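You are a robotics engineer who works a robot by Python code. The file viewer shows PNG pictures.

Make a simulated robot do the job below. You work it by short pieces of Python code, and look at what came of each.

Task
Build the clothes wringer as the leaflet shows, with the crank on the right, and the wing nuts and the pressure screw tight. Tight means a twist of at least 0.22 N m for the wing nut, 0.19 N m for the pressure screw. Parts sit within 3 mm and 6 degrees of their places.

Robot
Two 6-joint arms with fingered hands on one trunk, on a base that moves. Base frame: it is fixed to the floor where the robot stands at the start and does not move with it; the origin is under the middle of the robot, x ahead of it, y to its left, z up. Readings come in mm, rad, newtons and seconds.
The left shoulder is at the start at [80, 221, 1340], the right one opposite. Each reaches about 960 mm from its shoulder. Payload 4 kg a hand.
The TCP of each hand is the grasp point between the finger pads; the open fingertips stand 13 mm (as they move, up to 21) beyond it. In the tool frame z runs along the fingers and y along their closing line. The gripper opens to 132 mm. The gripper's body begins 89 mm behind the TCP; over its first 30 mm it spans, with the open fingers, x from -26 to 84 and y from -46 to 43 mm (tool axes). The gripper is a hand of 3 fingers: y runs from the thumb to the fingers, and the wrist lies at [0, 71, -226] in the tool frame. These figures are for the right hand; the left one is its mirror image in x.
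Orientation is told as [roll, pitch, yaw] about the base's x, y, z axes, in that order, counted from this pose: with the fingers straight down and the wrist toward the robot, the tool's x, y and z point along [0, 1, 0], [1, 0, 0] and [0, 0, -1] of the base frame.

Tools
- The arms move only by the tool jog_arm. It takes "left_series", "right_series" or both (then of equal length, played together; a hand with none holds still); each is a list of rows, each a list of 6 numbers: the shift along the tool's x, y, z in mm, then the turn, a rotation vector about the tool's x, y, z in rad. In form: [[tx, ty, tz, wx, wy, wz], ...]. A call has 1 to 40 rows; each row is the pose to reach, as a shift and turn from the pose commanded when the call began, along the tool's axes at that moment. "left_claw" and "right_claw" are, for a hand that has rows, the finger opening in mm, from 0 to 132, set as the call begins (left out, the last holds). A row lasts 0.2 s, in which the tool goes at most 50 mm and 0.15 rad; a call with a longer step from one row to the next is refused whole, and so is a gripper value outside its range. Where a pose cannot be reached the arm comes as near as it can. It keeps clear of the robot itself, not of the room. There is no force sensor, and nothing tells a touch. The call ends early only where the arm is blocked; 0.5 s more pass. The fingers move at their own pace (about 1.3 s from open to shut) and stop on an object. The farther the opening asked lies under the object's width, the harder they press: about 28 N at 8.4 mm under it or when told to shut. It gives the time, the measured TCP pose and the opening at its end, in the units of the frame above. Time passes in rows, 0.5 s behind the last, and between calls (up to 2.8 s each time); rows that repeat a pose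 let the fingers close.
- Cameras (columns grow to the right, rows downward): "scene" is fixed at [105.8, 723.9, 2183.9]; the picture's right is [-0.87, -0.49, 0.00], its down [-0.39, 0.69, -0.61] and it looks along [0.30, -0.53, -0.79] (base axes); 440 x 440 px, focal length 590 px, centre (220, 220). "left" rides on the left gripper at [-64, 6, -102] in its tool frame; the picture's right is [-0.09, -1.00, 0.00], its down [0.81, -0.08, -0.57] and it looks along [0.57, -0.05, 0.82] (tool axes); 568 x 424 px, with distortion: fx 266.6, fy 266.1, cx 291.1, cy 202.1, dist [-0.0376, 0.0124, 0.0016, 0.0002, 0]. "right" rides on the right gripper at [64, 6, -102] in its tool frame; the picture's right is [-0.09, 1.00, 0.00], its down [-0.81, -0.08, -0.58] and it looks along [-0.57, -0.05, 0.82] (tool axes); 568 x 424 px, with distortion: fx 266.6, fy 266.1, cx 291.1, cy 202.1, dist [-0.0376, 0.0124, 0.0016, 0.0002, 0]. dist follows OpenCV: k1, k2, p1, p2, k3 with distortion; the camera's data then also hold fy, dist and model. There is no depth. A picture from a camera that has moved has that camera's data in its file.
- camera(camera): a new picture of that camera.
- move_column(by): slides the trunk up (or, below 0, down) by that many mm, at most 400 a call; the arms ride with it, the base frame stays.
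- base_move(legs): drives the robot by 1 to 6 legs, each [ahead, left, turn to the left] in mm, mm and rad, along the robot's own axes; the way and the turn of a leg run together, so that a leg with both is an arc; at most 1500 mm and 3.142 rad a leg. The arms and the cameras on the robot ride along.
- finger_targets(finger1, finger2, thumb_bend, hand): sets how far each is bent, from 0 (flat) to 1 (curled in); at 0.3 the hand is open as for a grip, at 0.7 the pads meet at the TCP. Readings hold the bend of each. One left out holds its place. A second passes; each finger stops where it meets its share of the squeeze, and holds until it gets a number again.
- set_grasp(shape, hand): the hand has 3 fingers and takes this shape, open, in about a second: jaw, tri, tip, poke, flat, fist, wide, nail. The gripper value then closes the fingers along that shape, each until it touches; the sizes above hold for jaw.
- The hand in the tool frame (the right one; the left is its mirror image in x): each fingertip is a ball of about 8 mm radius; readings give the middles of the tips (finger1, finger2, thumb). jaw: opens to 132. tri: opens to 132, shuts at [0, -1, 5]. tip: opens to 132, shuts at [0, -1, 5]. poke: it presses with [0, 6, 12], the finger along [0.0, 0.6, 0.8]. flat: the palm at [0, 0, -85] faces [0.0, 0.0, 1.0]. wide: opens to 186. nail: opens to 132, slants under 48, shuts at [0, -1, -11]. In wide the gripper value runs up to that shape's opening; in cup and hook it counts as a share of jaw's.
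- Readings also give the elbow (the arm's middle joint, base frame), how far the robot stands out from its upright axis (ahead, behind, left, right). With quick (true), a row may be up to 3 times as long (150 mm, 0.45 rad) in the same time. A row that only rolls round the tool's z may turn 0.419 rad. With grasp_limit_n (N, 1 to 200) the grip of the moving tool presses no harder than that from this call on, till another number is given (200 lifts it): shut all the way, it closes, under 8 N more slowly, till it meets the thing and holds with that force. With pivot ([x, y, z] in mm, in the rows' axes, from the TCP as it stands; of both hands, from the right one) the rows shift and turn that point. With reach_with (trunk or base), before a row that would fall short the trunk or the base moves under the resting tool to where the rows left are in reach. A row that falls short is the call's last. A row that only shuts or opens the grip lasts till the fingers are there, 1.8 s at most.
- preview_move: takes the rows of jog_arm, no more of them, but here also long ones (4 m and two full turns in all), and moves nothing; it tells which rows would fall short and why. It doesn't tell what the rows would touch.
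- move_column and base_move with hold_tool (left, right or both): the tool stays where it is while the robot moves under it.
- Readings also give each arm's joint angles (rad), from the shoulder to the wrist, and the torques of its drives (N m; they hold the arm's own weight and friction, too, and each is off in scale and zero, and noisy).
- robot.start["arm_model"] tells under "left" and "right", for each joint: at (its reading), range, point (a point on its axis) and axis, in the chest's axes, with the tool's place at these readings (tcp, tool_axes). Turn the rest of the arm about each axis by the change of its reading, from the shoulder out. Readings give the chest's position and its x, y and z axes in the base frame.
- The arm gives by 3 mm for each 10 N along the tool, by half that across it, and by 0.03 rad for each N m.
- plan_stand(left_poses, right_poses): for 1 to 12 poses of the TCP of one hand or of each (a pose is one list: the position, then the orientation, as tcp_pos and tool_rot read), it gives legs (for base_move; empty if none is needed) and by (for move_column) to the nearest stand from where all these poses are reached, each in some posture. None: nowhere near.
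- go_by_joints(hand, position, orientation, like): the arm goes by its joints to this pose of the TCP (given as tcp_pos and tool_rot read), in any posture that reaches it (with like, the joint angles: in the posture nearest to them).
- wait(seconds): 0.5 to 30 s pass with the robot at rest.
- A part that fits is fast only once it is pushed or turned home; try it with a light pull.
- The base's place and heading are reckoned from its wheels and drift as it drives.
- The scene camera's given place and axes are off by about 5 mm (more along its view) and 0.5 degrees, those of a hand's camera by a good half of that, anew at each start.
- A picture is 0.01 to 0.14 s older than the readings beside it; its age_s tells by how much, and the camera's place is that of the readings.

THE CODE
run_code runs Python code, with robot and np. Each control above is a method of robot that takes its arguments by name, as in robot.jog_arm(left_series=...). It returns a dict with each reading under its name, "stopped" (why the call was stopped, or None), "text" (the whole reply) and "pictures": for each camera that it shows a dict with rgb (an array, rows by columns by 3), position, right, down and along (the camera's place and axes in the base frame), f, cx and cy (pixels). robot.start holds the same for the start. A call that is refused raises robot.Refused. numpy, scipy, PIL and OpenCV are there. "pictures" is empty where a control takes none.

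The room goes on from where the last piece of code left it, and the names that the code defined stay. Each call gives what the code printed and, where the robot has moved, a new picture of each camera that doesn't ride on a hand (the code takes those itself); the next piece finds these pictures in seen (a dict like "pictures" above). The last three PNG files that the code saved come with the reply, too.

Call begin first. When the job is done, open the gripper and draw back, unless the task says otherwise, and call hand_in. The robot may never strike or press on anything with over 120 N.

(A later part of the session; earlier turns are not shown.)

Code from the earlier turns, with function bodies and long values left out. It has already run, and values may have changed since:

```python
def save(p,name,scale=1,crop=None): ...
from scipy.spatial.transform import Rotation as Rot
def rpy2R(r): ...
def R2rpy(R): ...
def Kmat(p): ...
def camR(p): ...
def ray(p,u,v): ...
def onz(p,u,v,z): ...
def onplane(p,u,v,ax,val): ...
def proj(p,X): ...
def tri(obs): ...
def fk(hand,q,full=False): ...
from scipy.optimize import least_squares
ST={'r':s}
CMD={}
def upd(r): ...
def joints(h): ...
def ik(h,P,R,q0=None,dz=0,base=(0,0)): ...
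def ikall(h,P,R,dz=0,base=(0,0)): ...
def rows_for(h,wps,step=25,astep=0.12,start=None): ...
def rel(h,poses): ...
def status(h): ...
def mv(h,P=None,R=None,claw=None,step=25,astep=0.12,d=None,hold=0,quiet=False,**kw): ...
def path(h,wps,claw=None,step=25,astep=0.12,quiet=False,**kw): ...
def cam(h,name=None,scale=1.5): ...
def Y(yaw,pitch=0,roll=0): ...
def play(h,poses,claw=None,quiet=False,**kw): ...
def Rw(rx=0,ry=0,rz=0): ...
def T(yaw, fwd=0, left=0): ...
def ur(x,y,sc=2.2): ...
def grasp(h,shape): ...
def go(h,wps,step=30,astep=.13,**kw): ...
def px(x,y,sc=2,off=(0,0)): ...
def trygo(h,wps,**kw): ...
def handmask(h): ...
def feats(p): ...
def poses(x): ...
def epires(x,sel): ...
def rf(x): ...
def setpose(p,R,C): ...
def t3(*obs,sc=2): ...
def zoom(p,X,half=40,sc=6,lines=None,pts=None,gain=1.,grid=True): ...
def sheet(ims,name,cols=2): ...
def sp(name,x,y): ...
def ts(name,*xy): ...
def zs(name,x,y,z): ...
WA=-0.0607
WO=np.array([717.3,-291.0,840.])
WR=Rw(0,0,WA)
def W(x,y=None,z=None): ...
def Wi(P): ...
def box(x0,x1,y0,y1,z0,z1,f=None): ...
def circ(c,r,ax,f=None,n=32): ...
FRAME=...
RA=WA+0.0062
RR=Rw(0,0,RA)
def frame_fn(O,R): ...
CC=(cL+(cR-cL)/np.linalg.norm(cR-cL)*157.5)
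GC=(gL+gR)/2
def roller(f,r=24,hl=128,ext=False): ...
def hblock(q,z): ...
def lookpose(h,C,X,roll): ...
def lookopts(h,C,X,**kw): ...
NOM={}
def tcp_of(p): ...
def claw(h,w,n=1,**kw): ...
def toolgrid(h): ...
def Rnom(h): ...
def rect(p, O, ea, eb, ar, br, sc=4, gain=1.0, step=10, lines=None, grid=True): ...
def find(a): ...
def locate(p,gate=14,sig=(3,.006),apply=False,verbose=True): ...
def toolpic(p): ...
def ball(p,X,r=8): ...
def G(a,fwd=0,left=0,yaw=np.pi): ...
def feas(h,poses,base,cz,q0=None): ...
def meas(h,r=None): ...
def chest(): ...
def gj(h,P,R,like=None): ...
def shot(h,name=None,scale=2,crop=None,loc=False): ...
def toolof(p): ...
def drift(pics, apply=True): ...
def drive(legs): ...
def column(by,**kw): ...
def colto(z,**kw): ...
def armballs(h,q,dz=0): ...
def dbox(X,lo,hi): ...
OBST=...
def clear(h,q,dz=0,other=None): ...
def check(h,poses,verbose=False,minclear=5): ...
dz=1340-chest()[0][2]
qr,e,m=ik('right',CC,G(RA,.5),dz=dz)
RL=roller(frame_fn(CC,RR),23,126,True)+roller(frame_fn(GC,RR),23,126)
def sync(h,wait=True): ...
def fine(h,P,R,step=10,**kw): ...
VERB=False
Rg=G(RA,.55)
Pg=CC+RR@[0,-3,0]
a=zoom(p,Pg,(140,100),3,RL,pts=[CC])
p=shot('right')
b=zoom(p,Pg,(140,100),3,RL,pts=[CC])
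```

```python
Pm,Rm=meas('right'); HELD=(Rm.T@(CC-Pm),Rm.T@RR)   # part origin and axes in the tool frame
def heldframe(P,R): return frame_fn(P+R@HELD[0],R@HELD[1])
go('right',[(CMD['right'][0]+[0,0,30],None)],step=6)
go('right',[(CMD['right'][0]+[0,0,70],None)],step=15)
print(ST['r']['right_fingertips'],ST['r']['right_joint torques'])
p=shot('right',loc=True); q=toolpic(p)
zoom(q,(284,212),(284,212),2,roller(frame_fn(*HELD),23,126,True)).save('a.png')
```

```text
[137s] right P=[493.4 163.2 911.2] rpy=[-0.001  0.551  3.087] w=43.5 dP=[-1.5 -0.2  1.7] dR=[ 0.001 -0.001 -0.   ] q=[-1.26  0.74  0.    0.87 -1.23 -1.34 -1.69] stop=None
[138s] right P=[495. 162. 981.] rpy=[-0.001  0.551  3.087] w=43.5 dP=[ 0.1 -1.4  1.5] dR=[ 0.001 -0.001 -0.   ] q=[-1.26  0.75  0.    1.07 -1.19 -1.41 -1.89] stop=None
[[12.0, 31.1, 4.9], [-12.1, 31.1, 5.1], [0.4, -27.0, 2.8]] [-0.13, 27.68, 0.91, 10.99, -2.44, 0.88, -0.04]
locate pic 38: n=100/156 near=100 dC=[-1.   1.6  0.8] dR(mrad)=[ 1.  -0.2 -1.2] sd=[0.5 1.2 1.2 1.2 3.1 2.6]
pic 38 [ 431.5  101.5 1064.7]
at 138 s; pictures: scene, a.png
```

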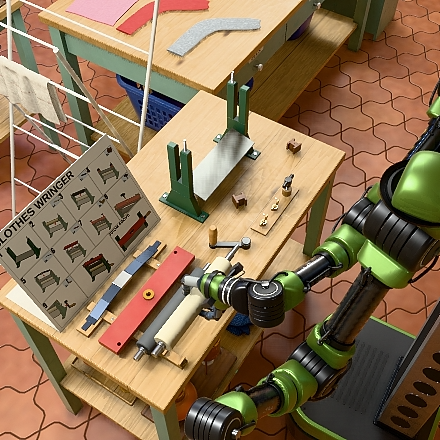

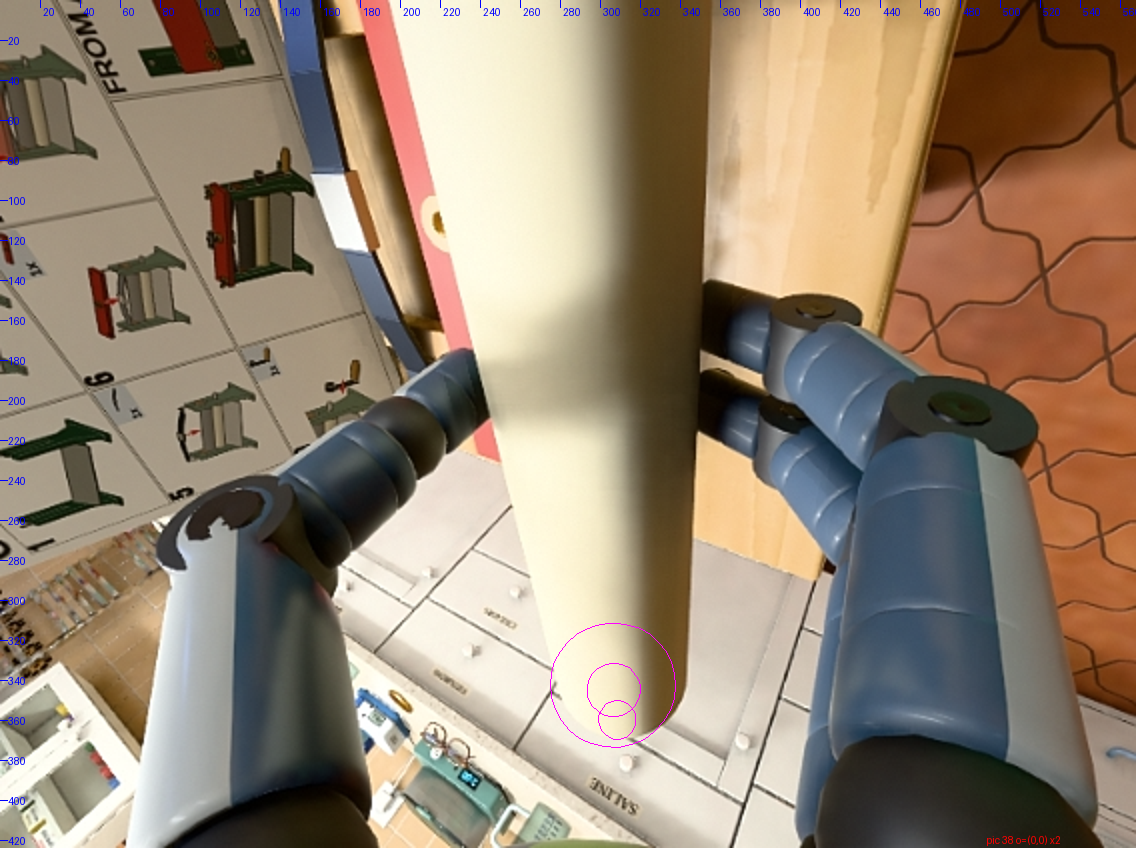

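```python
go('right',[([510,60,1020],G(RA,.45))],step=20)
colto(1480)
go('right',[([580,-200,1165],G(WA,.25))],step=25)
print(feas('right',[(W(-100,0,320),G(WA,.25)),(W(0,0,320),G(WA,.25)),(W(0,0,126),G(WA,.25)),(W(0,0,320),G(WA,.1)),(W(0,0,126),G(WA,.1))],(0,0),1480))
for C,X in(([600,60,1230],W(0,145,260)),([560,20,1150],W(0,145,260)),([660,60,1250],W(0,145,260))):
  print(C)
  for o_ in lookopts('left',C,X): print('   ',clear('left',o_[3]))
```

```text
[140s] right P=[ 508.8   59.2 1023.2] rpy=[-0.005  0.455  3.089] w=43.5 dP=[-1.2 -0.8  3.2] dR=[ 0.004 -0.005  0.004] q=[-1.15  0.56  0.    1.59 -1.02 -1.51 -2.24] stop=None
None [47.9, -203.5, 1478.0] [-732.0, 108.0]
[146s] right P=[ 578.3 -198.9 1167.6] rpy=[0.002 0.244 3.078] w=42.4 dP=[-1.7  1.1  2.6] dR=[-0.002  0.006 -0.004] q=[-0.62  0.32  0.    2.12 -0.54 -1.61 -2.72] stop=None
['0.15/2.1', '0.13/1.8', '0.31/1.5', '0.11/1.7', '0.24/1.4']
[600, 60, 1230]
-3.14 [ 655.  -32. 1168.] [ 0.02  0.33  0.    2.08  0.02 -1.56 -2.52] 0.45 wrist [ 539.   23. 1367.]
-2.62 [ 657.  -31. 1168.] [ 0.    0.13  0.    2.2   0.11 -1.11 -2.89] 0.11 wrist [ 483.   17. 1321.]
-1.57 [ 660.  -31. 1170.] [ 0.18 -0.1   0.    2.06 -1.62  0.75 -1.63] 0.5 wrist [ 450.   75. 1198.]
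-1.05 [ 661.  -32. 1172.] [ 0.29 -0.02  0.    1.84 -1.28  1.22 -2.25] 0.72 wrist [ 481.  122. 1153.]
-0.52 [ 660.  -33. 1174.] [ 0.35  0.15  0.    1.59  1.87 -1.69  0.48] 0.32 wrist [ 537.  166. 1137.]
2.62 [ 654.  -34. 1169.] [ 0.08  0.5   0.    1.86  0.08 -1.9  -2.2 ] 0.11 wrist [ 604.   52. 1384.]
    (129, 'arm')
    (118, 'arm')
    (132, 'arm')
    (158, 'arm')
    (171, 'rack')
    (153, 'arm')
[560, 20, 1150]
-3.14 [ 645.  -66. 1120.] [-0.05  0.06  0.    2.15 -0.11 -1.19 -2.12] 0.42 wrist [ 483.   -3. 1281.]
-2.62 [ 646.  -65. 1121.] [-0.15 -0.1   0.    2.17 -0.36 -0.69 -2.26] 0.4 wrist [ 439.  -31. 1231.]
-2.09 [ 648.  -63. 1122.] [-0.17 -0.21  0.    2.06 -1.09 -0.14 -1.87] 0.5 wrist [ 416.  -34. 1162.]
-1.57 [ 648.  -63. 1123.] [-0.09 -0.23  0.    1.88 -0.44  0.48 -2.87] 0.14 wrist [ 419.  -10. 1094.]
-1.05 [ 649.  -63. 1125.] [ 0.06 -0.14  0.    1.65 -0.75  1.03 -2.96] 0.04 wrist [ 449.   34. 1044.]
-0.52 [ 648.  -64. 1127.] [ 0.19  0.01  0.    1.44  2.12 -1.48 -0.05] 0.52 wrist [ 496.   86. 1027.]
-0.0 [ 647.  -66. 1128.] [ 0.27  0.17  0.    1.3   1.8  -1.79 -0.37] 0.22 wrist [ 548.  133. 1046.]
0.52 [ 646.  -67. 1128.] [ 0.3   0.3   0.    1.28  1.45 -1.94 -0.73] 0.07 wrist [ 591.  161. 1096.]
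1.05 [ 644.  -68. 1127.] [ 0.29  0.36  0.    1.39  1.09 -1.97 -1.06] 0.04 wrist [ 614.  164. 1165.]
1.57 [ 643.  -69. 1125.] [ 0.25  0.37  0.    1.58  0.75 -1.93 -1.35] 0.08 wrist [ 611.  140. 1233.]
2.09 [ 643.  -68. 1123.] [ 0.17  0.32  0.    1.81  0.44 -1.8  -1.63] 0.2 wrist [ 582.   96. 1283.]
2.62 [ 644.  -67. 1121.] [ 0.07  0.22  0.    2.01  0.15 -1.57 -1.9 ] 0.44 wrist [ 535.   43. 1300.]
    (111, 'arm')
    (100, 'arm')
    (103, 'arm')
    (125, 'arm')
    (96, 'rack')
    (78, 'rack')
    (97, 'rack')
    (136, 'rack')
    (156, 'sideL')
    (153, 'sideL')
    (149, 'sideL')
    (145, 'sideL')
[660, 60, 1250]
-3.14 [ 690.  -35. 1176.] [ 0.02  0.49  0.    1.89  0.12 -1.59 -2.75] 0.25 wrist [ 597.   24. 1386.]
-1.57 [ 695.  -36. 1179.] [ 0.24  0.11  0.    1.92 -1.65  1.08 -1.54] 0.65 wrist [ 517.  112. 1228.]
-1.05 [ 695.  -37. 1180.] [ 0.31  0.21  0.    1.66  1.8  -1.48  1.02] 0.53 wrist [ 557.  156. 1187.]
-0.52 [ 694.  -38. 1182.] [ 0.33  0.4   0.    1.35  1.82 -1.92  0.55] 0.09 wrist [ 621.  187. 1172.]
2.62 [ 688.  -36. 1177.] [ 0.04  0.66  0.    1.63  0.07 -1.88 -2.43] 0.12 wrist [ 667.   34. 1402.]
    (130, 'arm')
    (147, 'arm')
    (169, 'sideL')
    (173, 'sideL')
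    (138, 'arm')
at 146 s; pictures: scene
```

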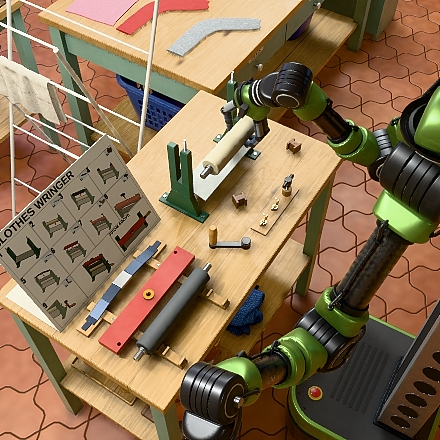

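```python
def look(h,C,X,rolls=None,via=None,minclear=25,go_=True):
    best=None; q0=joints(h)
    for roll in (rolls if rolls is not None else np.arange(-np.pi,np.pi,np.pi/12)):
        P,R=lookpose(h,C,X,roll); q,e,m=ik(h,P,R)
        if e>2e-3 or m<.08: continue
        cl=clear(h,q)[0]
        if cl<minclear: continue
        cost=np.abs(q-q0).sum()-1.5*min(m,.4)-min(cl,80)/80
        if best is None: best=[]
        best.append((cost,roll,P,R))
    for cost,roll,P,R in sorted(best or [],key=lambda b:b[0])[:6]:
        wps=([(via,R)] if via is not None else [])+[(P,R)]
        ps=rows_for(h,wps,30,.13)
        if check(h,ps,minclear=minclear*.6):
            print('look roll',round(roll,2),P.round())
            if go_: play(h,ps)
            return P,R
    raise RuntimeError('no look pose')
go('right',[(W(0,-3,330),G(WA,.2))],step=20)
go('left',[([420,330,1230],T(-1.7,0.2,0))])
look('left',[480,-40,1200],W(0,110,290))
pl=shot('left','l0.png',loc=True); pr=shot('right','r0.png',loc=True)
```

```text
[148s] right P=[ 718.6 -295.5 1170.6] rpy=[-0.002  0.194  3.077] w=42.1 dP=[ 1.5 -1.5  0.6] dR=[ 0.002  0.006 -0.004] q=[-0.28  0.53  0.    1.79 -0.26 -1.46 -2.89] stop=None
IK fail at 10 of 11 [ 420.  330. 1230.] [ 0.79  0.38  0.    2.37 -0.33 -2.01 -2.67] 0.025
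Traceback (most recent call last):
  File "code43", line 21, in <module>
    go('left',[([420,330,1230],T(-1.7,0.2,0))])
    ~~^^^^^^^^^^^^^^^^^^^^^^^^^^^^^^^^^^^^^^^^^
  File "code11", line 11, in go
    if not check(h,ps): raise RuntimeError('unreachable')
                        ^^^^^^^^^^^^^^^^^^^^^^^^^^^^^^^^^
RuntimeError: unreachable
at 148 s; pictures: scene
```

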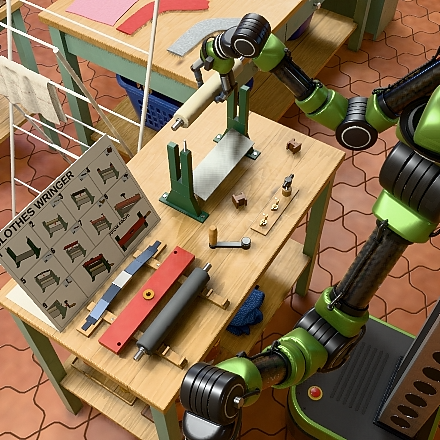

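```python
def fkw(h,q):
    c,C=chest(); P,T_=fk(h,q); U,_,V=np.linalg.svd(C@T_); return C@P+c,U@V
def jrows(h,q1,P1,R1,step=30,astep=.13):
    q0=joints(h); Pa,Ra=fkw(h,q0); Pb,Rb=fkw(h,q1); P0,R0_=CMD[h]
    for n in range(1,200):
        ps=[]
        for t in np.arange(1,n+1)/n:
            P,R=fkw(h,q0+(q1-q0)*t); P=P+(1-t)*(P0-Pa)+t*(P1-Pb)
            R=Rot.from_rotvec((1-t)*Rot.from_matrix(R0_@Ra.T).as_rotvec()+t*Rot.from_matrix(R1@Rb.T).as_rotvec()).as_matrix()@R; ps.append((P,R))
        al=[CMD[h]]+ps
        if all(np.linalg.norm(b[0]-a[0])<=step and Rot.from_matrix(a[1].T@b[1]).magnitude()<=astep for a,b in zip(al,al[1:])): return ps
def fingerclear(h,ps,w=None):
    w=w or ST['r'][h+'_width']; hw=w/2+10; kw=max(55,hw+8)
    F=np.array([[x,y,z] for x in(-12,12) for y,z in((hw,5),(-hw,5),(kw,-45),(-kw,-45))]); best=(999,'')
    for P,R in ps:
        L=Wi(P+F@R.T); out={k:dbox(L,*v).min()-11 for k,v in OBST.items()}
        a=(L[:,0]-32)*.46+L[:,2]*.89; n=-(L[:,0]-32)*.89+L[:,2]*.46
        out['leaflet']=dbox(np.c_[a,L[:,1],n],[0,200,-150],[315,640,0]).min()-11
        o='left' if h=='right' else 'right'; X2,r2=armballs(o,joints(o)); Po,Ro=CMD[o]
        X2=np.r_[X2,[Po+Ro@[0,0,-35]]]; r2=np.r_[r2,max(70,ST['r'][o+'_width']/2+25)]
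        out['arm']=(np.linalg.norm((P+F@R.T)[:,None]-X2[None],axis=2)-r2[None]).min()-11
        k=min(out,key=out.get); best=min(best,(round(out[k]),k))
    return best
def look(h,C,X,rolls=None,minclear=25,go_=True):
    c=[]; q0=joints(h)
    for roll in (rolls if rolls is not None else np.arange(-np.pi,np.pi,np.pi/12)):
        P,R=lookpose(h,C,X,roll); q,e,m=ik(h,P,R)
        if e>2e-3 or m<.08 or q[5]*q0[5]<0 or abs(q[5])<.25: continue
        cl=min(clear(h,q)[0],fingerclear(h,[(P,R)])[0])
        if cl<minclear: continue
        c.append((np.abs(q-q0).sum()-2*min(m,.4)-min(cl,80)/60,roll,P,R,q))
    for cost,roll,P,R,q in sorted(c,key=lambda b:b[0])[:6]:
        for ps in (rows_for(h,[(P,R)],30,.13),jrows(h,q,P,R)):
            if fingerclear(h,ps)[0]>minclear*.6 and check(h,ps,minclear=minclear*.6):
                print('look roll',round(roll,2),P.round(),fingerclear(h,ps))
                if go_: play(h,ps)
                return P,R
    raise RuntimeError('no look pose')
look('left',[480,-40,1200],W(0,110,290))
pl=shot('left','l0.png',loc=True); pr=shot('right','r0.png',loc=True)
```

```text
IK fail at 11 of 25 [ 409.  243. 1152.] [ 0.66 -0.04  0.    2.57 -0.33 -1.76 -2.37] 0.003
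look roll -3.14 [ 583. -101. 1166.] (99, 'arm')
[155s] left P=[ 580.6 -101.1 1165.7] rpy=[ 0.712  0.06  -2.16 ] w=185.2 dP=[-2.5 -0.5 -0.6] dR=[0.006 0.001 0.002] q=[-0.34  0.02  0.    2.39 -0.56 -1.53 -1.82] stop=None
locate pic 39: n=167/206 near=167 dC=[ 0.3 -0.2  1.8] dR(mrad)=[-1.3  4.1  0.9] sd=[0.7 0.6 0.8 0.9 2.4 1.2]
pic 39 [ 478.8  -39.9 1200.6]
locate pic 40: n=88/118 near=65 dC=[0.8 0.1 1. ] dR(mrad)=[ 1.4 -0.   1.3] sd=[0.3 0.3 0.3 0.7 0.5 0.4]
pic 40 [ 688.4 -359.2 1268.9]
at 155 s; pictures: scene, l0.png, r0.png
```

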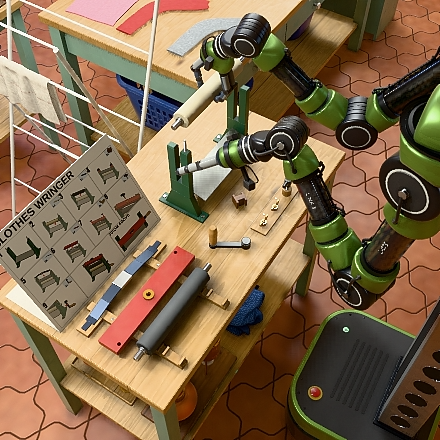

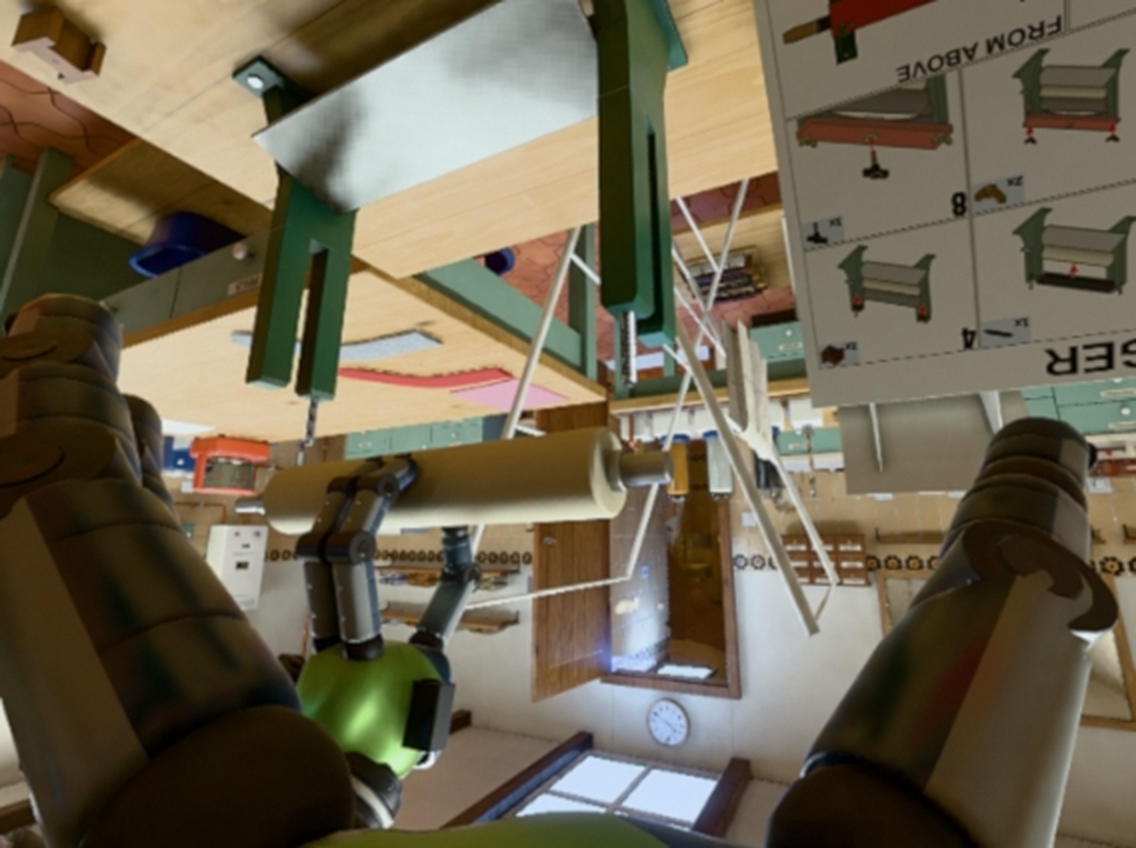

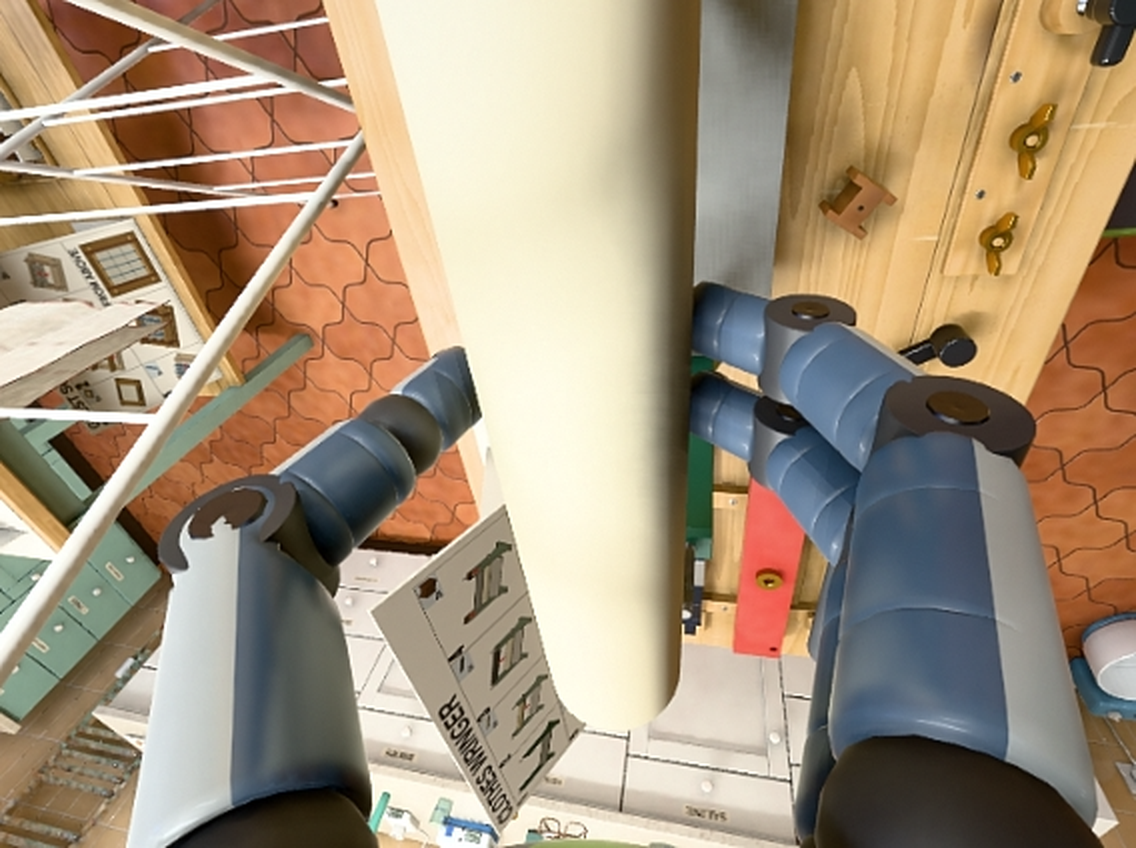

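```python
from scipy.ndimage import map_coordinates,gaussian_filter
def edgefind(p,uv,nrm,rng=6):
    im=p['rgb'].astype(float); t=np.arange(-rng,rng+.01,.25); out=[];st=[]
    for (u,v),n in zip(uv,nrm):
        pr=np.stack([map_coordinates(im[...,c],[v+t*n[1],u+t*n[0]],order=1,mode='nearest') for c in range(3)],1)
        pr=gaussian_filter(pr,(2.,0)); g=np.linalg.norm(np.gradient(pr,axis=0),axis=1)*4*np.exp(-(t/rng)**2*.7); k=g.argmax()
        out.append((u+t[k]*n[0],v+t[k]*n[1])); st.append(g[k] if 0<k<len(t)-1 else 0)
    return np.array(out),np.array(st)
def silh(p,O,a,r,ss,side):
    C=p['position']; v=C-O; v=v-a*(v@a); d=np.linalg.norm(v); v/=d; w=np.cross(a,v)
    return O+np.outer(ss,a)+r*(v*r/d+side*w*np.sqrt(1-(r/d)**2))
def fitcyl(obs,O,a,r=23.2,rngs=(9,4,2.5),pts=()):
    # obs: [(pic, s values)], pts: [(pic,u,v,s)] points on the axis
    O=np.array(O,float);a=np.array(a,float); e1=np.cross(a,[0,0,1.]);e1/=np.linalg.norm(e1);e2=np.cross(e1,a)
    def un(x):
        aa=a+x[2]*e1/150+x[3]*e2/150; return O+x[0]*e1+x[1]*e2+x[4]*a,aa/np.linalg.norm(aa),r+x[5]
    x=np.zeros(6)
    for rg in rngs:
        O_,a_,r_=un(x); D=[]
        for p,ss in obs:
            for sd in(-1,1):
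                X=silh(p,O_,a_,r_,ss,sd); uv=proj(p,X); tg=proj(p,X+a_)-uv; n=np.c_[-tg[:,1],tg[:,0]]; n/=np.linalg.norm(n,axis=1)[:,None]
                ok=(uv[:,0]>3)&(uv[:,0]<564)&(uv[:,1]>3)&(uv[:,1]<420)
                if ok.sum()==0: continue
                e,st=edgefind(p,uv[ok],n[ok],rg); g=st>5; D.append((p,ss[ok][g],sd,e[g],n[ok][g]))
        def f(x):
            O_,a_,r_=un(x); R_=[((proj(p,silh(p,O_,a_,r_,ss,sd))-e)*n).sum(1) for p,ss,sd,e,n in D if len(ss)]
            R_+=[3*(proj(p,O_+a_*s_)[0]-[u,v]) for p,u,v,s_ in pts]
            return np.r_[np.concatenate(R_),x[:5]/20,x[5]*3]
        o=least_squares(f,x,loss='soft_l1',f_scale=.4); x=o.x
    O_,a_,r_=un(x); print('r',round(r_,2),'med res',np.median(np.abs(o.fun)).round(2),'centre',Wi(O_).round(1),'L end',Wi(O_+145*a_).round(1),'R end',Wi(O_-145*a_).round(1))
    return O_,a_
def axR(a):
    x=np.cross(a,[0,0,1.]);x/=np.linalg.norm(x); return np.array([x,a,np.cross(x,a)]).T
Pt,Rt=toolof(pr); O0=Pt+Rt@HELD[0]; a0=(Rt@HELD[1])[:,1]
SS=np.r_[np.arange(-70,-20,5.),np.arange(35,120,5.)]
O1,a1_=fitcyl([(pr,SS),(pl,np.r_[np.arange(-115,-40,8.),np.arange(50,120,8.)])],O0,a0,pts=[(pl,*px(670,466),157.5),(pl,*px(239,507),-185)])
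RLh=roller(frame_fn(O1,axR(a1_)),23.2,126,True)
sheet([zoom(pl,W(0,140,305),(70,55),4,RLh+FRAME,gain=1.4),zoom(pl,W(0,-140,305),(70,55),4,RLh+FRAME,gain=1.4),zoom(pr,O1+120*a1_,(70,55),4,RLh)],'a.png')
print(Rt.T@(O1-Pt),Rt.T@a1_)
```

```text
r 23.74 med res 0.24 centre [  1.3  -0.6 330.3] L end [  3.1 144.4 325.8] R end [  -0.5 -145.5  334.9]
[-4.053  0.96   0.334] [-0.999 -0.002  0.035]
at 155 s; pictures: a.png
```

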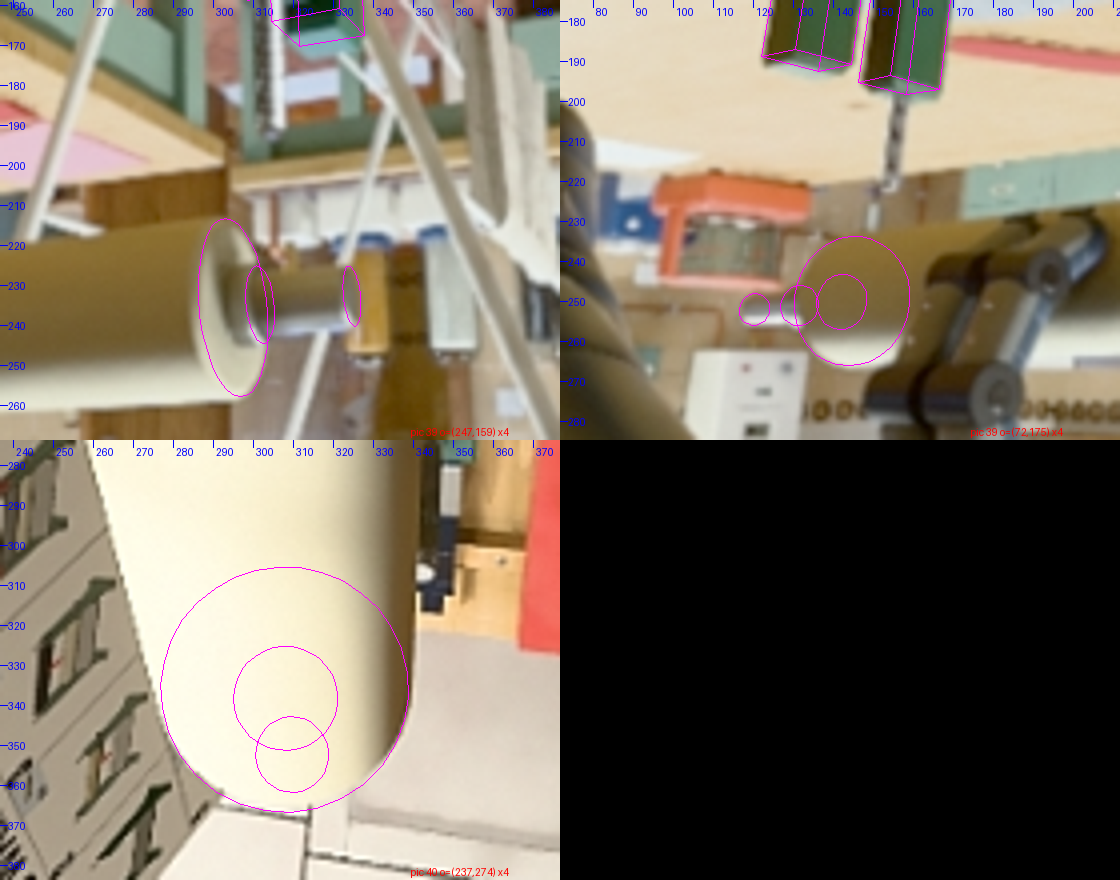

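```python
def minrot(a,b):
    v=np.cross(a,b); s_=np.linalg.norm(v); return Rot.from_rotvec(v/max(s_,1e-12)*np.arctan2(s_,a@b)).as_matrix()
def carry(h,O,Rd,Ot):
    # pose of the tool that turns the held part by Rd about O and brings O to Ot
    P,R=CMD[h]; return np.array(Ot)+Rd@(P-O),Rd@R
EY=WR[:,1]; EX=WR[:,0]; EZ=np.array([0,0,1.])
P,R=carry('right',O1,minrot(a1_,EY),W(0,0,330)); Pup=P.copy()
go('right',[(P,R),(P-EZ*68,R)],step=14)
pl=shot('left',loc=True); pr=shot('right',loc=True)
O2,a2_=fitcyl([(pr,SS),(pl,np.r_[np.arange(-115,-40,8.),np.arange(50,120,8.)])],W(0,0,262),EY,r=23.6)
def roller(f,r=23.6,hl=126,ext=False):
    L=[]
    for s_ in(-1,1): L+=[circ((0,s_*hl,0),r,1,f),circ((0,s_*132.5,0),10.5,1,f),circ((0,s_*157.5,0),8,1,f)]
    if ext: L+=[circ((0,-185,0),6,1,f)]
    return L
RLh=roller(frame_fn(O2,axR(a2_)),ext=True)
sheet([zoom(pl,W(0,140,260),(50,40),6,RLh+FRAME,gain=1.4),zoom(pl,W(0,140,260),(50,40),6,gain=1.4),zoom(pl,W(0,-140,260),(50,40),6,RLh+FRAME,gain=1.4),zoom(pr,O2+120*a2_,(50,40),6,RLh+FRAME)],'a.png')
```

```text
[158s] right P=[ 716.4 -294.8 1099.5] rpy=[-0.031  0.194  3.086] w=42.1 dP=[ 0.5 -1.4 -2.1] dR=[-0.001  0.006 -0.002] q=[-0.27  0.42  0.    1.74 -0.23 -1.29 -2.85] stop=None
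locate pic 41: n=164/204 near=164 dC=[0.4 0.4 1.6] dR(mrad)=[-2.1  3.8 -0.2] sd=[0.7 0.6 0.9 0.9 2.6 1.3]
pic 41 [ 478.8  -38.9 1200.4]
locate pic 42: n=86/108 near=65 dC=[-0.2  0.1 -0.9] dR(mrad)=[-0.9  0.5  1. ] sd=[0.3 0.3 0.3 0.7 0.5 0.5]
pic 42 [ 687. -362. 1196.]
r 23.93 med res 0.12 centre [ -0.8  -0.1 258.8] L end [ -1.6 144.9 259.6] R end [  -0.1 -145.1  258.1]
at 158 s; pictures: scene, a.png
```

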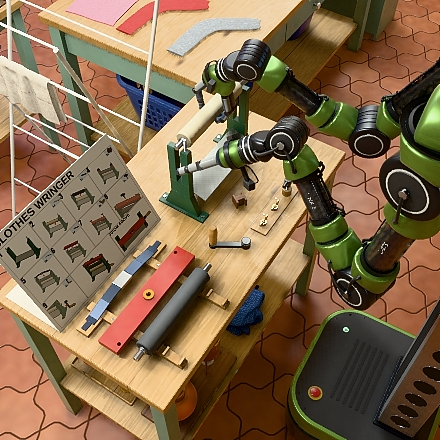

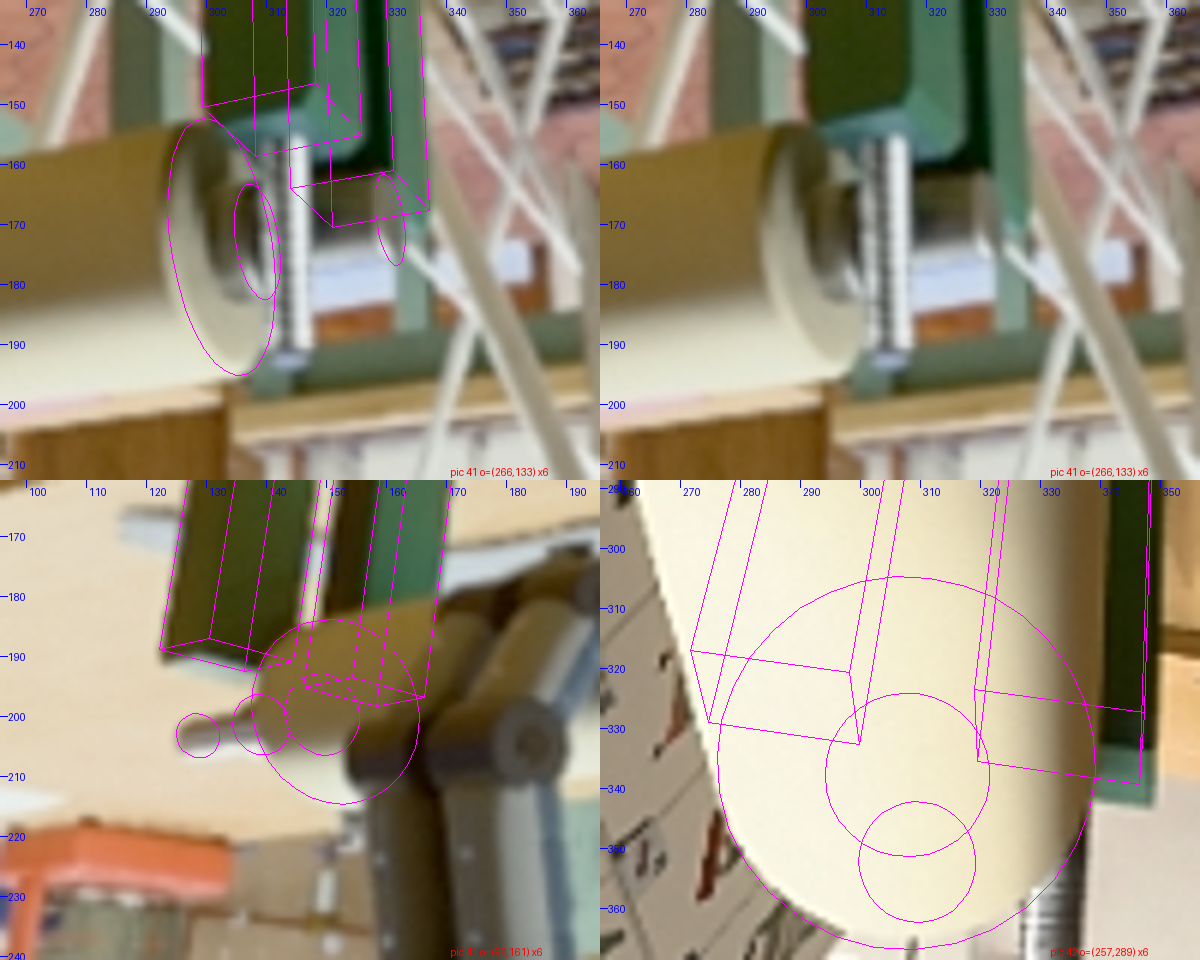

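```python
P,R=carry('right',O2,minrot(a2_,EY),W(0,0.7,259))
go('right',[(P,R),(P-EZ*28,R)],step=4)
pl=shot('left',loc=True); pr=shot('right',loc=True)
O3,a3_=fitcyl([(pr,SS),(pl,np.r_[np.arange(-115,-40,8.),np.arange(50,110,8.)])],W(0,0,231),EY,r=23.9)
print(ST['r']['right_fingertips'],ST['r']['right_joint torques'])
save(pl,'a.png',3,(80,60,400,300))
```

```text
[160s] right P=[ 716.4 -293.6 1073.4] rpy=[-0.028  0.196  3.08 ] w=41.8 dP=[-0.4 -1.  -0.4] dR=[ 0.002  0.004 -0.003] q=[-0.28  0.39  0.    1.7  -0.26 -1.23 -2.82] stop=None
locate pic 43: n=171/202 near=171 dC=[ 0.1 -0.2  1.3] dR(mrad)=[-1.6  2.9  1. ] sd=[0.7 0.6 0.8 0.8 2.3 1.1]
pic 43 [ 478.6  -40.  1200.2]
locate pic 44: n=50/67 near=36 dC=[ 0.6 -0.1  0. ] dR(mrad)=[-0.8  1.   1.7] sd=[0.4 0.4 0.4 1.1 0.6 0.6]
pic 44 [ 686.4 -359.  1170.6]
r 24.11 med res 0.21 centre [ -0.2  -0.4 232.4] L end [ -1.2 144.  246. ] R end [   0.8 -144.8  218.8]
[[11.2, 29.1, 5.5], [-11.8, 29.6, 4.2], [-0.3, -28.6, 3.4]] [-1.96, 20.1, 0.64, 10.47, 0.27, 1.8, 0.16]
at 160 s; pictures: scene, a.png
```

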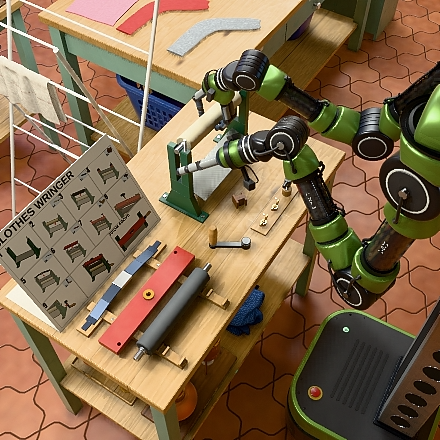

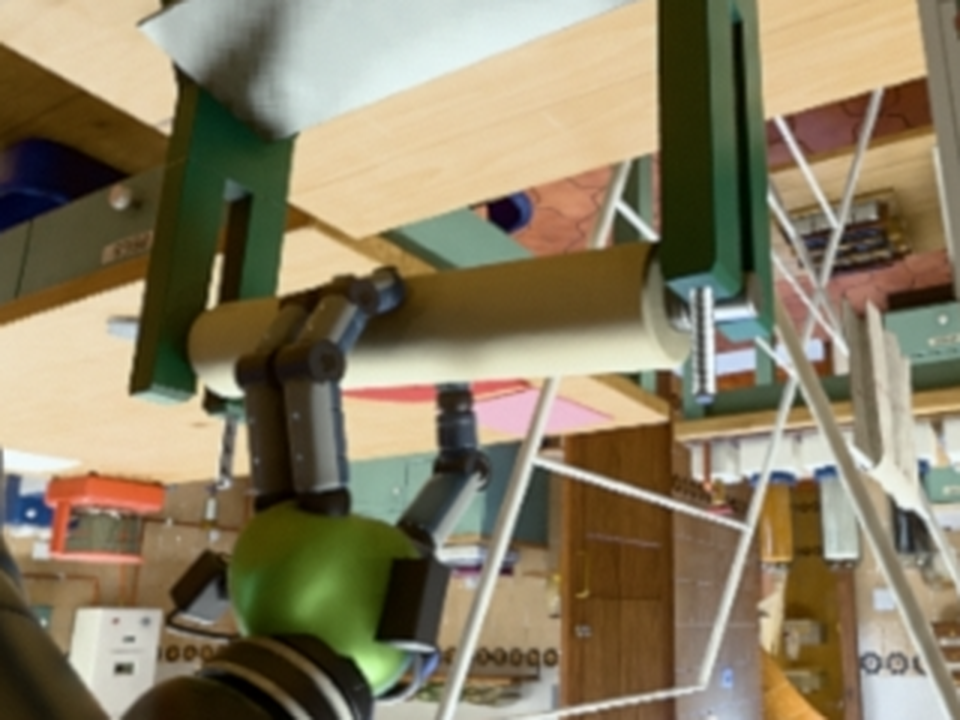

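```python
def cylcheck(z,show=True,ext=True,a=None):
    global pl,pr
    pl=shot('left',loc=True); pr=shot('right',loc=True)
    O,a=fitcyl([(pr,SS),(pl,np.r_[np.arange(-115,-40,8.),np.arange(50,105,8.)])],W(0,0,z),EY if a is None else a,r=24,rngs=(14,7,3,2))
    print(ST['r']['right_fingertips'],ST['r']['right_joint torques'])
    if show:
        RLh=roller(frame_fn(O,axR(a)),24,ext=ext); sheet([zoom(pl,W(0,20,z),(160,100),3,RLh,gain=1.4),zoom(pr,(284,212),(284,212),1,RLh)],'a.png',1)
    return O,a
P,R=carry('right',O3,minrot(a3_,EY),W(0.4,-0.4,233))
go('right',[(P,R)],step=4,astep=.02)
O4,a4_=cylcheck(233)
```

```text
[161s] right P=[ 718.4 -292.5 1074.8] rpy=[0.064 0.196 3.089] w=41.7 dP=[ 1.  -0.   0.3] dR=[ 0.005  0.003 -0.005] q=[-0.31  0.41  0.    1.67 -0.35 -1.24 -2.83] stop=None
locate pic 45: n=172/206 near=172 dC=[ 0.5 -0.2  1.8] dR(mrad)=[-1.1  4.5  1. ] sd=[0.7 0.6 0.8 0.9 2.3 1.1]
pic 45 [ 478.8  -39.8 1200.8]
locate pic 46: n=38/59 near=29 dC=[ 0.3  0.7 -0.4] dR(mrad)=[-1.5 -0.5  1.5] sd=[0.4 0.5 0.4 1.3 0.6 0.6]
pic 46 [ 686.8 -349.4 1176.3]
r 25.48 med res 0.32 centre [ -3.9   0.2 237.3] L end [ -6.8 144.5 250.8] R end [  -1.  -144.2  223.8]
[[11.2, 29.1, 5.5], [-11.8, 29.6, 4.2], [-0.3, -28.6, 3.4]] [-2.1, 21.74, 0.78, 10.28, -0.21, 1.8, -0.02]
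at 161 s; pictures: scene, a.png
```

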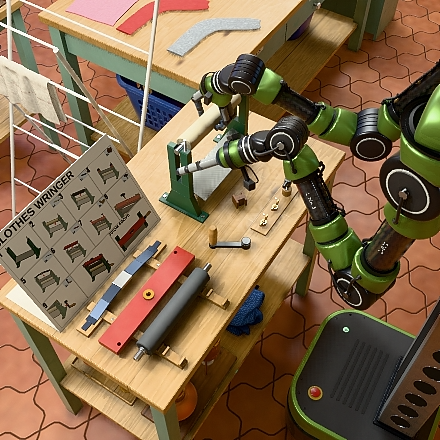

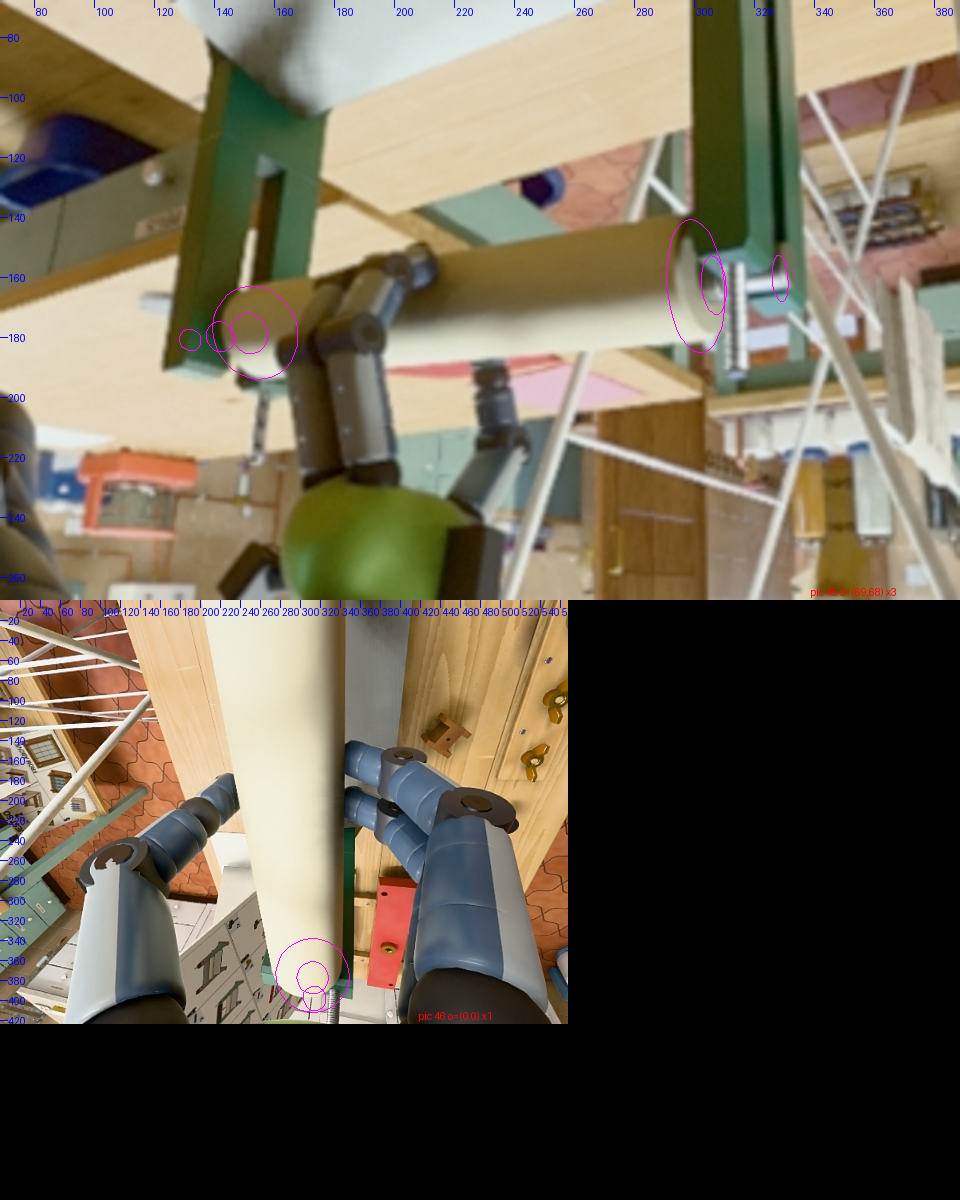

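```python
O4,a4_=fitcyl([(pr,SS),(pl,np.r_[np.arange(-115,-40,8.),np.arange(50,105,8.)])],O3,a3_,r=24,rngs=(6,3,2))
plA=pl
go('left',[(CMD['left'][0]+[-10,90,10],None)])
look('left',[715,45,1165],W(0,150,245),minclear=20)
pl=shot('left',loc=True)
RLh=roller(frame_fn(O4,axR(a4_)),24,ext=True)
sheet([zoom(pl,W(0,150,245),(55,55),6,gain=1.4),zoom(pl,W(0,150,245),(55,55),6,RLh+FRAME,gain=1.4),zoom(plA,W(0,140,245),(40,40),8,gain=1.6),zoom(plA,W(0,140,245),(40,40),8,RLh+FRAME,gain=1.6)],'a.png')
```

```text
r 23.92 med res 0.06 centre [ -0.1  -0.6 233.2] L end [ -1.6 144.  244.5] R end [   1.3 -145.1  222. ]
[162s] left P=[ 571.4   -9.  1177.9] rpy=[ 0.715  0.059 -2.163] w=185.2 dP=[-1.7  1.6  1.6] dR=[ 0.003 -0.001 -0.001] q=[-0.02 -0.02  0.    2.48 -0.31 -1.49 -2.02] stop=None
look roll 2.62 [ 719.  -68. 1113.] (51, 'leaflet')
[164s] left P=[ 719.9  -64.8 1113.9] rpy=[ 0.537 -0.438 -2.945] w=185.2 dP=[0.7 3.2 0.5] dR=[ 0.002  0.002 -0.004] q=[ 0.07  0.67  0.    1.35  0.36 -1.62 -2.62] stop=None
locate pic 47: n=16/37 near=16 dC=[-2.6  0.1  0.8] dR(mrad)=[ 2.7 -3.3  1.1] sd=[1.1 0.7 0.6 1.8 3.  2.2]
pic 47 [ 715.4   47.1 1166.1]
at 165 s; pictures: scene, a.png
```

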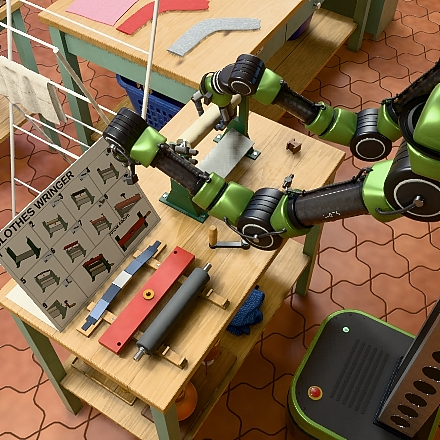

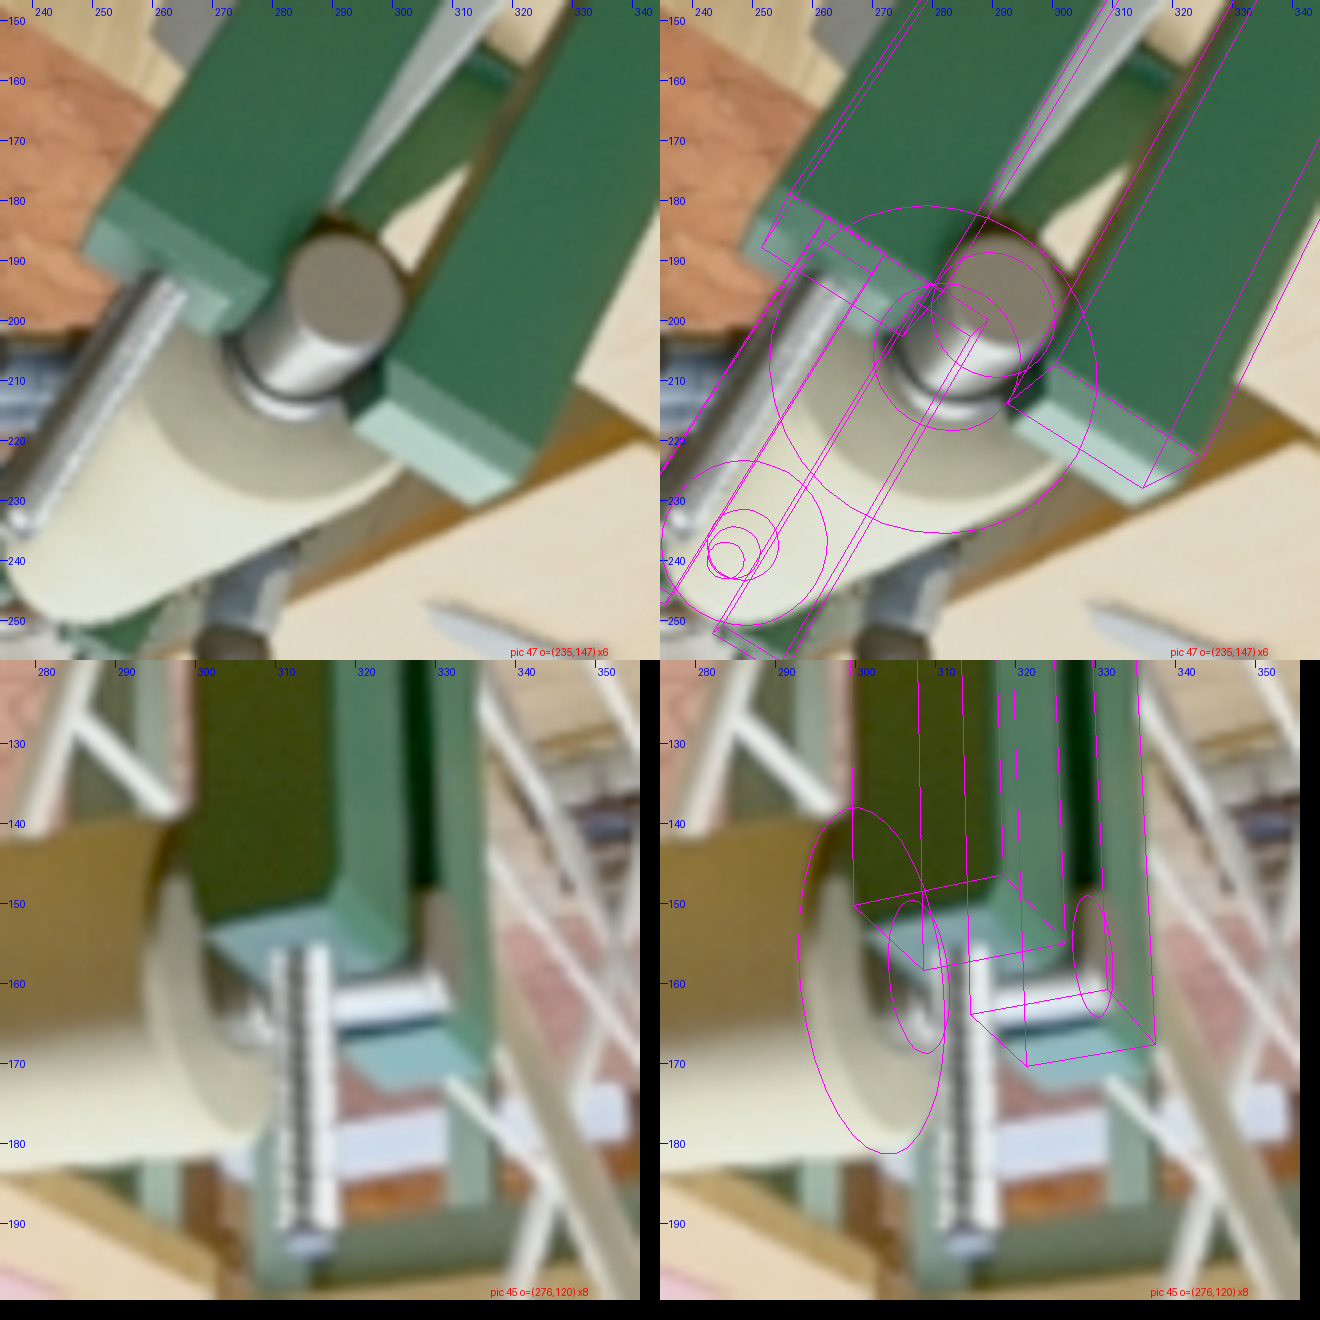

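```python
P,R=carry('right',O4,Rw(0,0,-.009),O4+W(0.2,-1.3,0)-WO)
go('right',[(P,R),(P-EZ*15,R)],step=3,astep=.02)
def cyl2(O,a,rn=(12,6,3,2)):
    global pl,pr
    pl=shot('left'); pr=shot('right',loc=True)
    O,a=fitcyl([(pr,SS)],O,a,r=24,rngs=rn); print(ST['r']['right_fingertips'],ST['r']['right_joint torques'])
    RLh=roller(frame_fn(O,axR(a)),24,ext=True); sheet([zoom(pl,O+145*a,(95,70),3,RLh,gain=1.4),zoom(pr,(284,212),(284,212),1,RLh)],'a.png',2)
    return O,a
O5,a5_=cyl2(O4-15*EZ,a4_)
```

```text
[166s] right P=[ 717.3 -292.6 1059.6] rpy=[0.063 0.196 3.081] w=42.0 dP=[-0.2  1.2  0.1] dR=[ 0.006  0.003 -0.004] q=[-0.32  0.39  0.    1.65 -0.36 -1.21 -2.81] stop=None
pic 48 [ 716.8   47.7 1165.5]
locate pic 49: n=34/60 near=27 dC=[ 1.5  0.3 -0.8] dR(mrad)=[-1.3  0.5  0.7] sd=[0.4 0.5 0.5 1.5 0.7 0.7]
pic 49 [ 686.3 -349.7 1161. ]
r 24.0 med res 0.02 centre [ -0.2  -0.6 217.7] L end [ -1.1 144.1 227.7] R end [   0.8 -145.2  207.7]
[[11.2, 29.1, 5.5], [-11.8, 29.6, 4.2], [-0.3, -28.6, 3.4]] [-1.41, 20.85, 0.79, 10.73, -0.36, 1.91, 0.06]
at 166 s; pictures: scene, a.png
```

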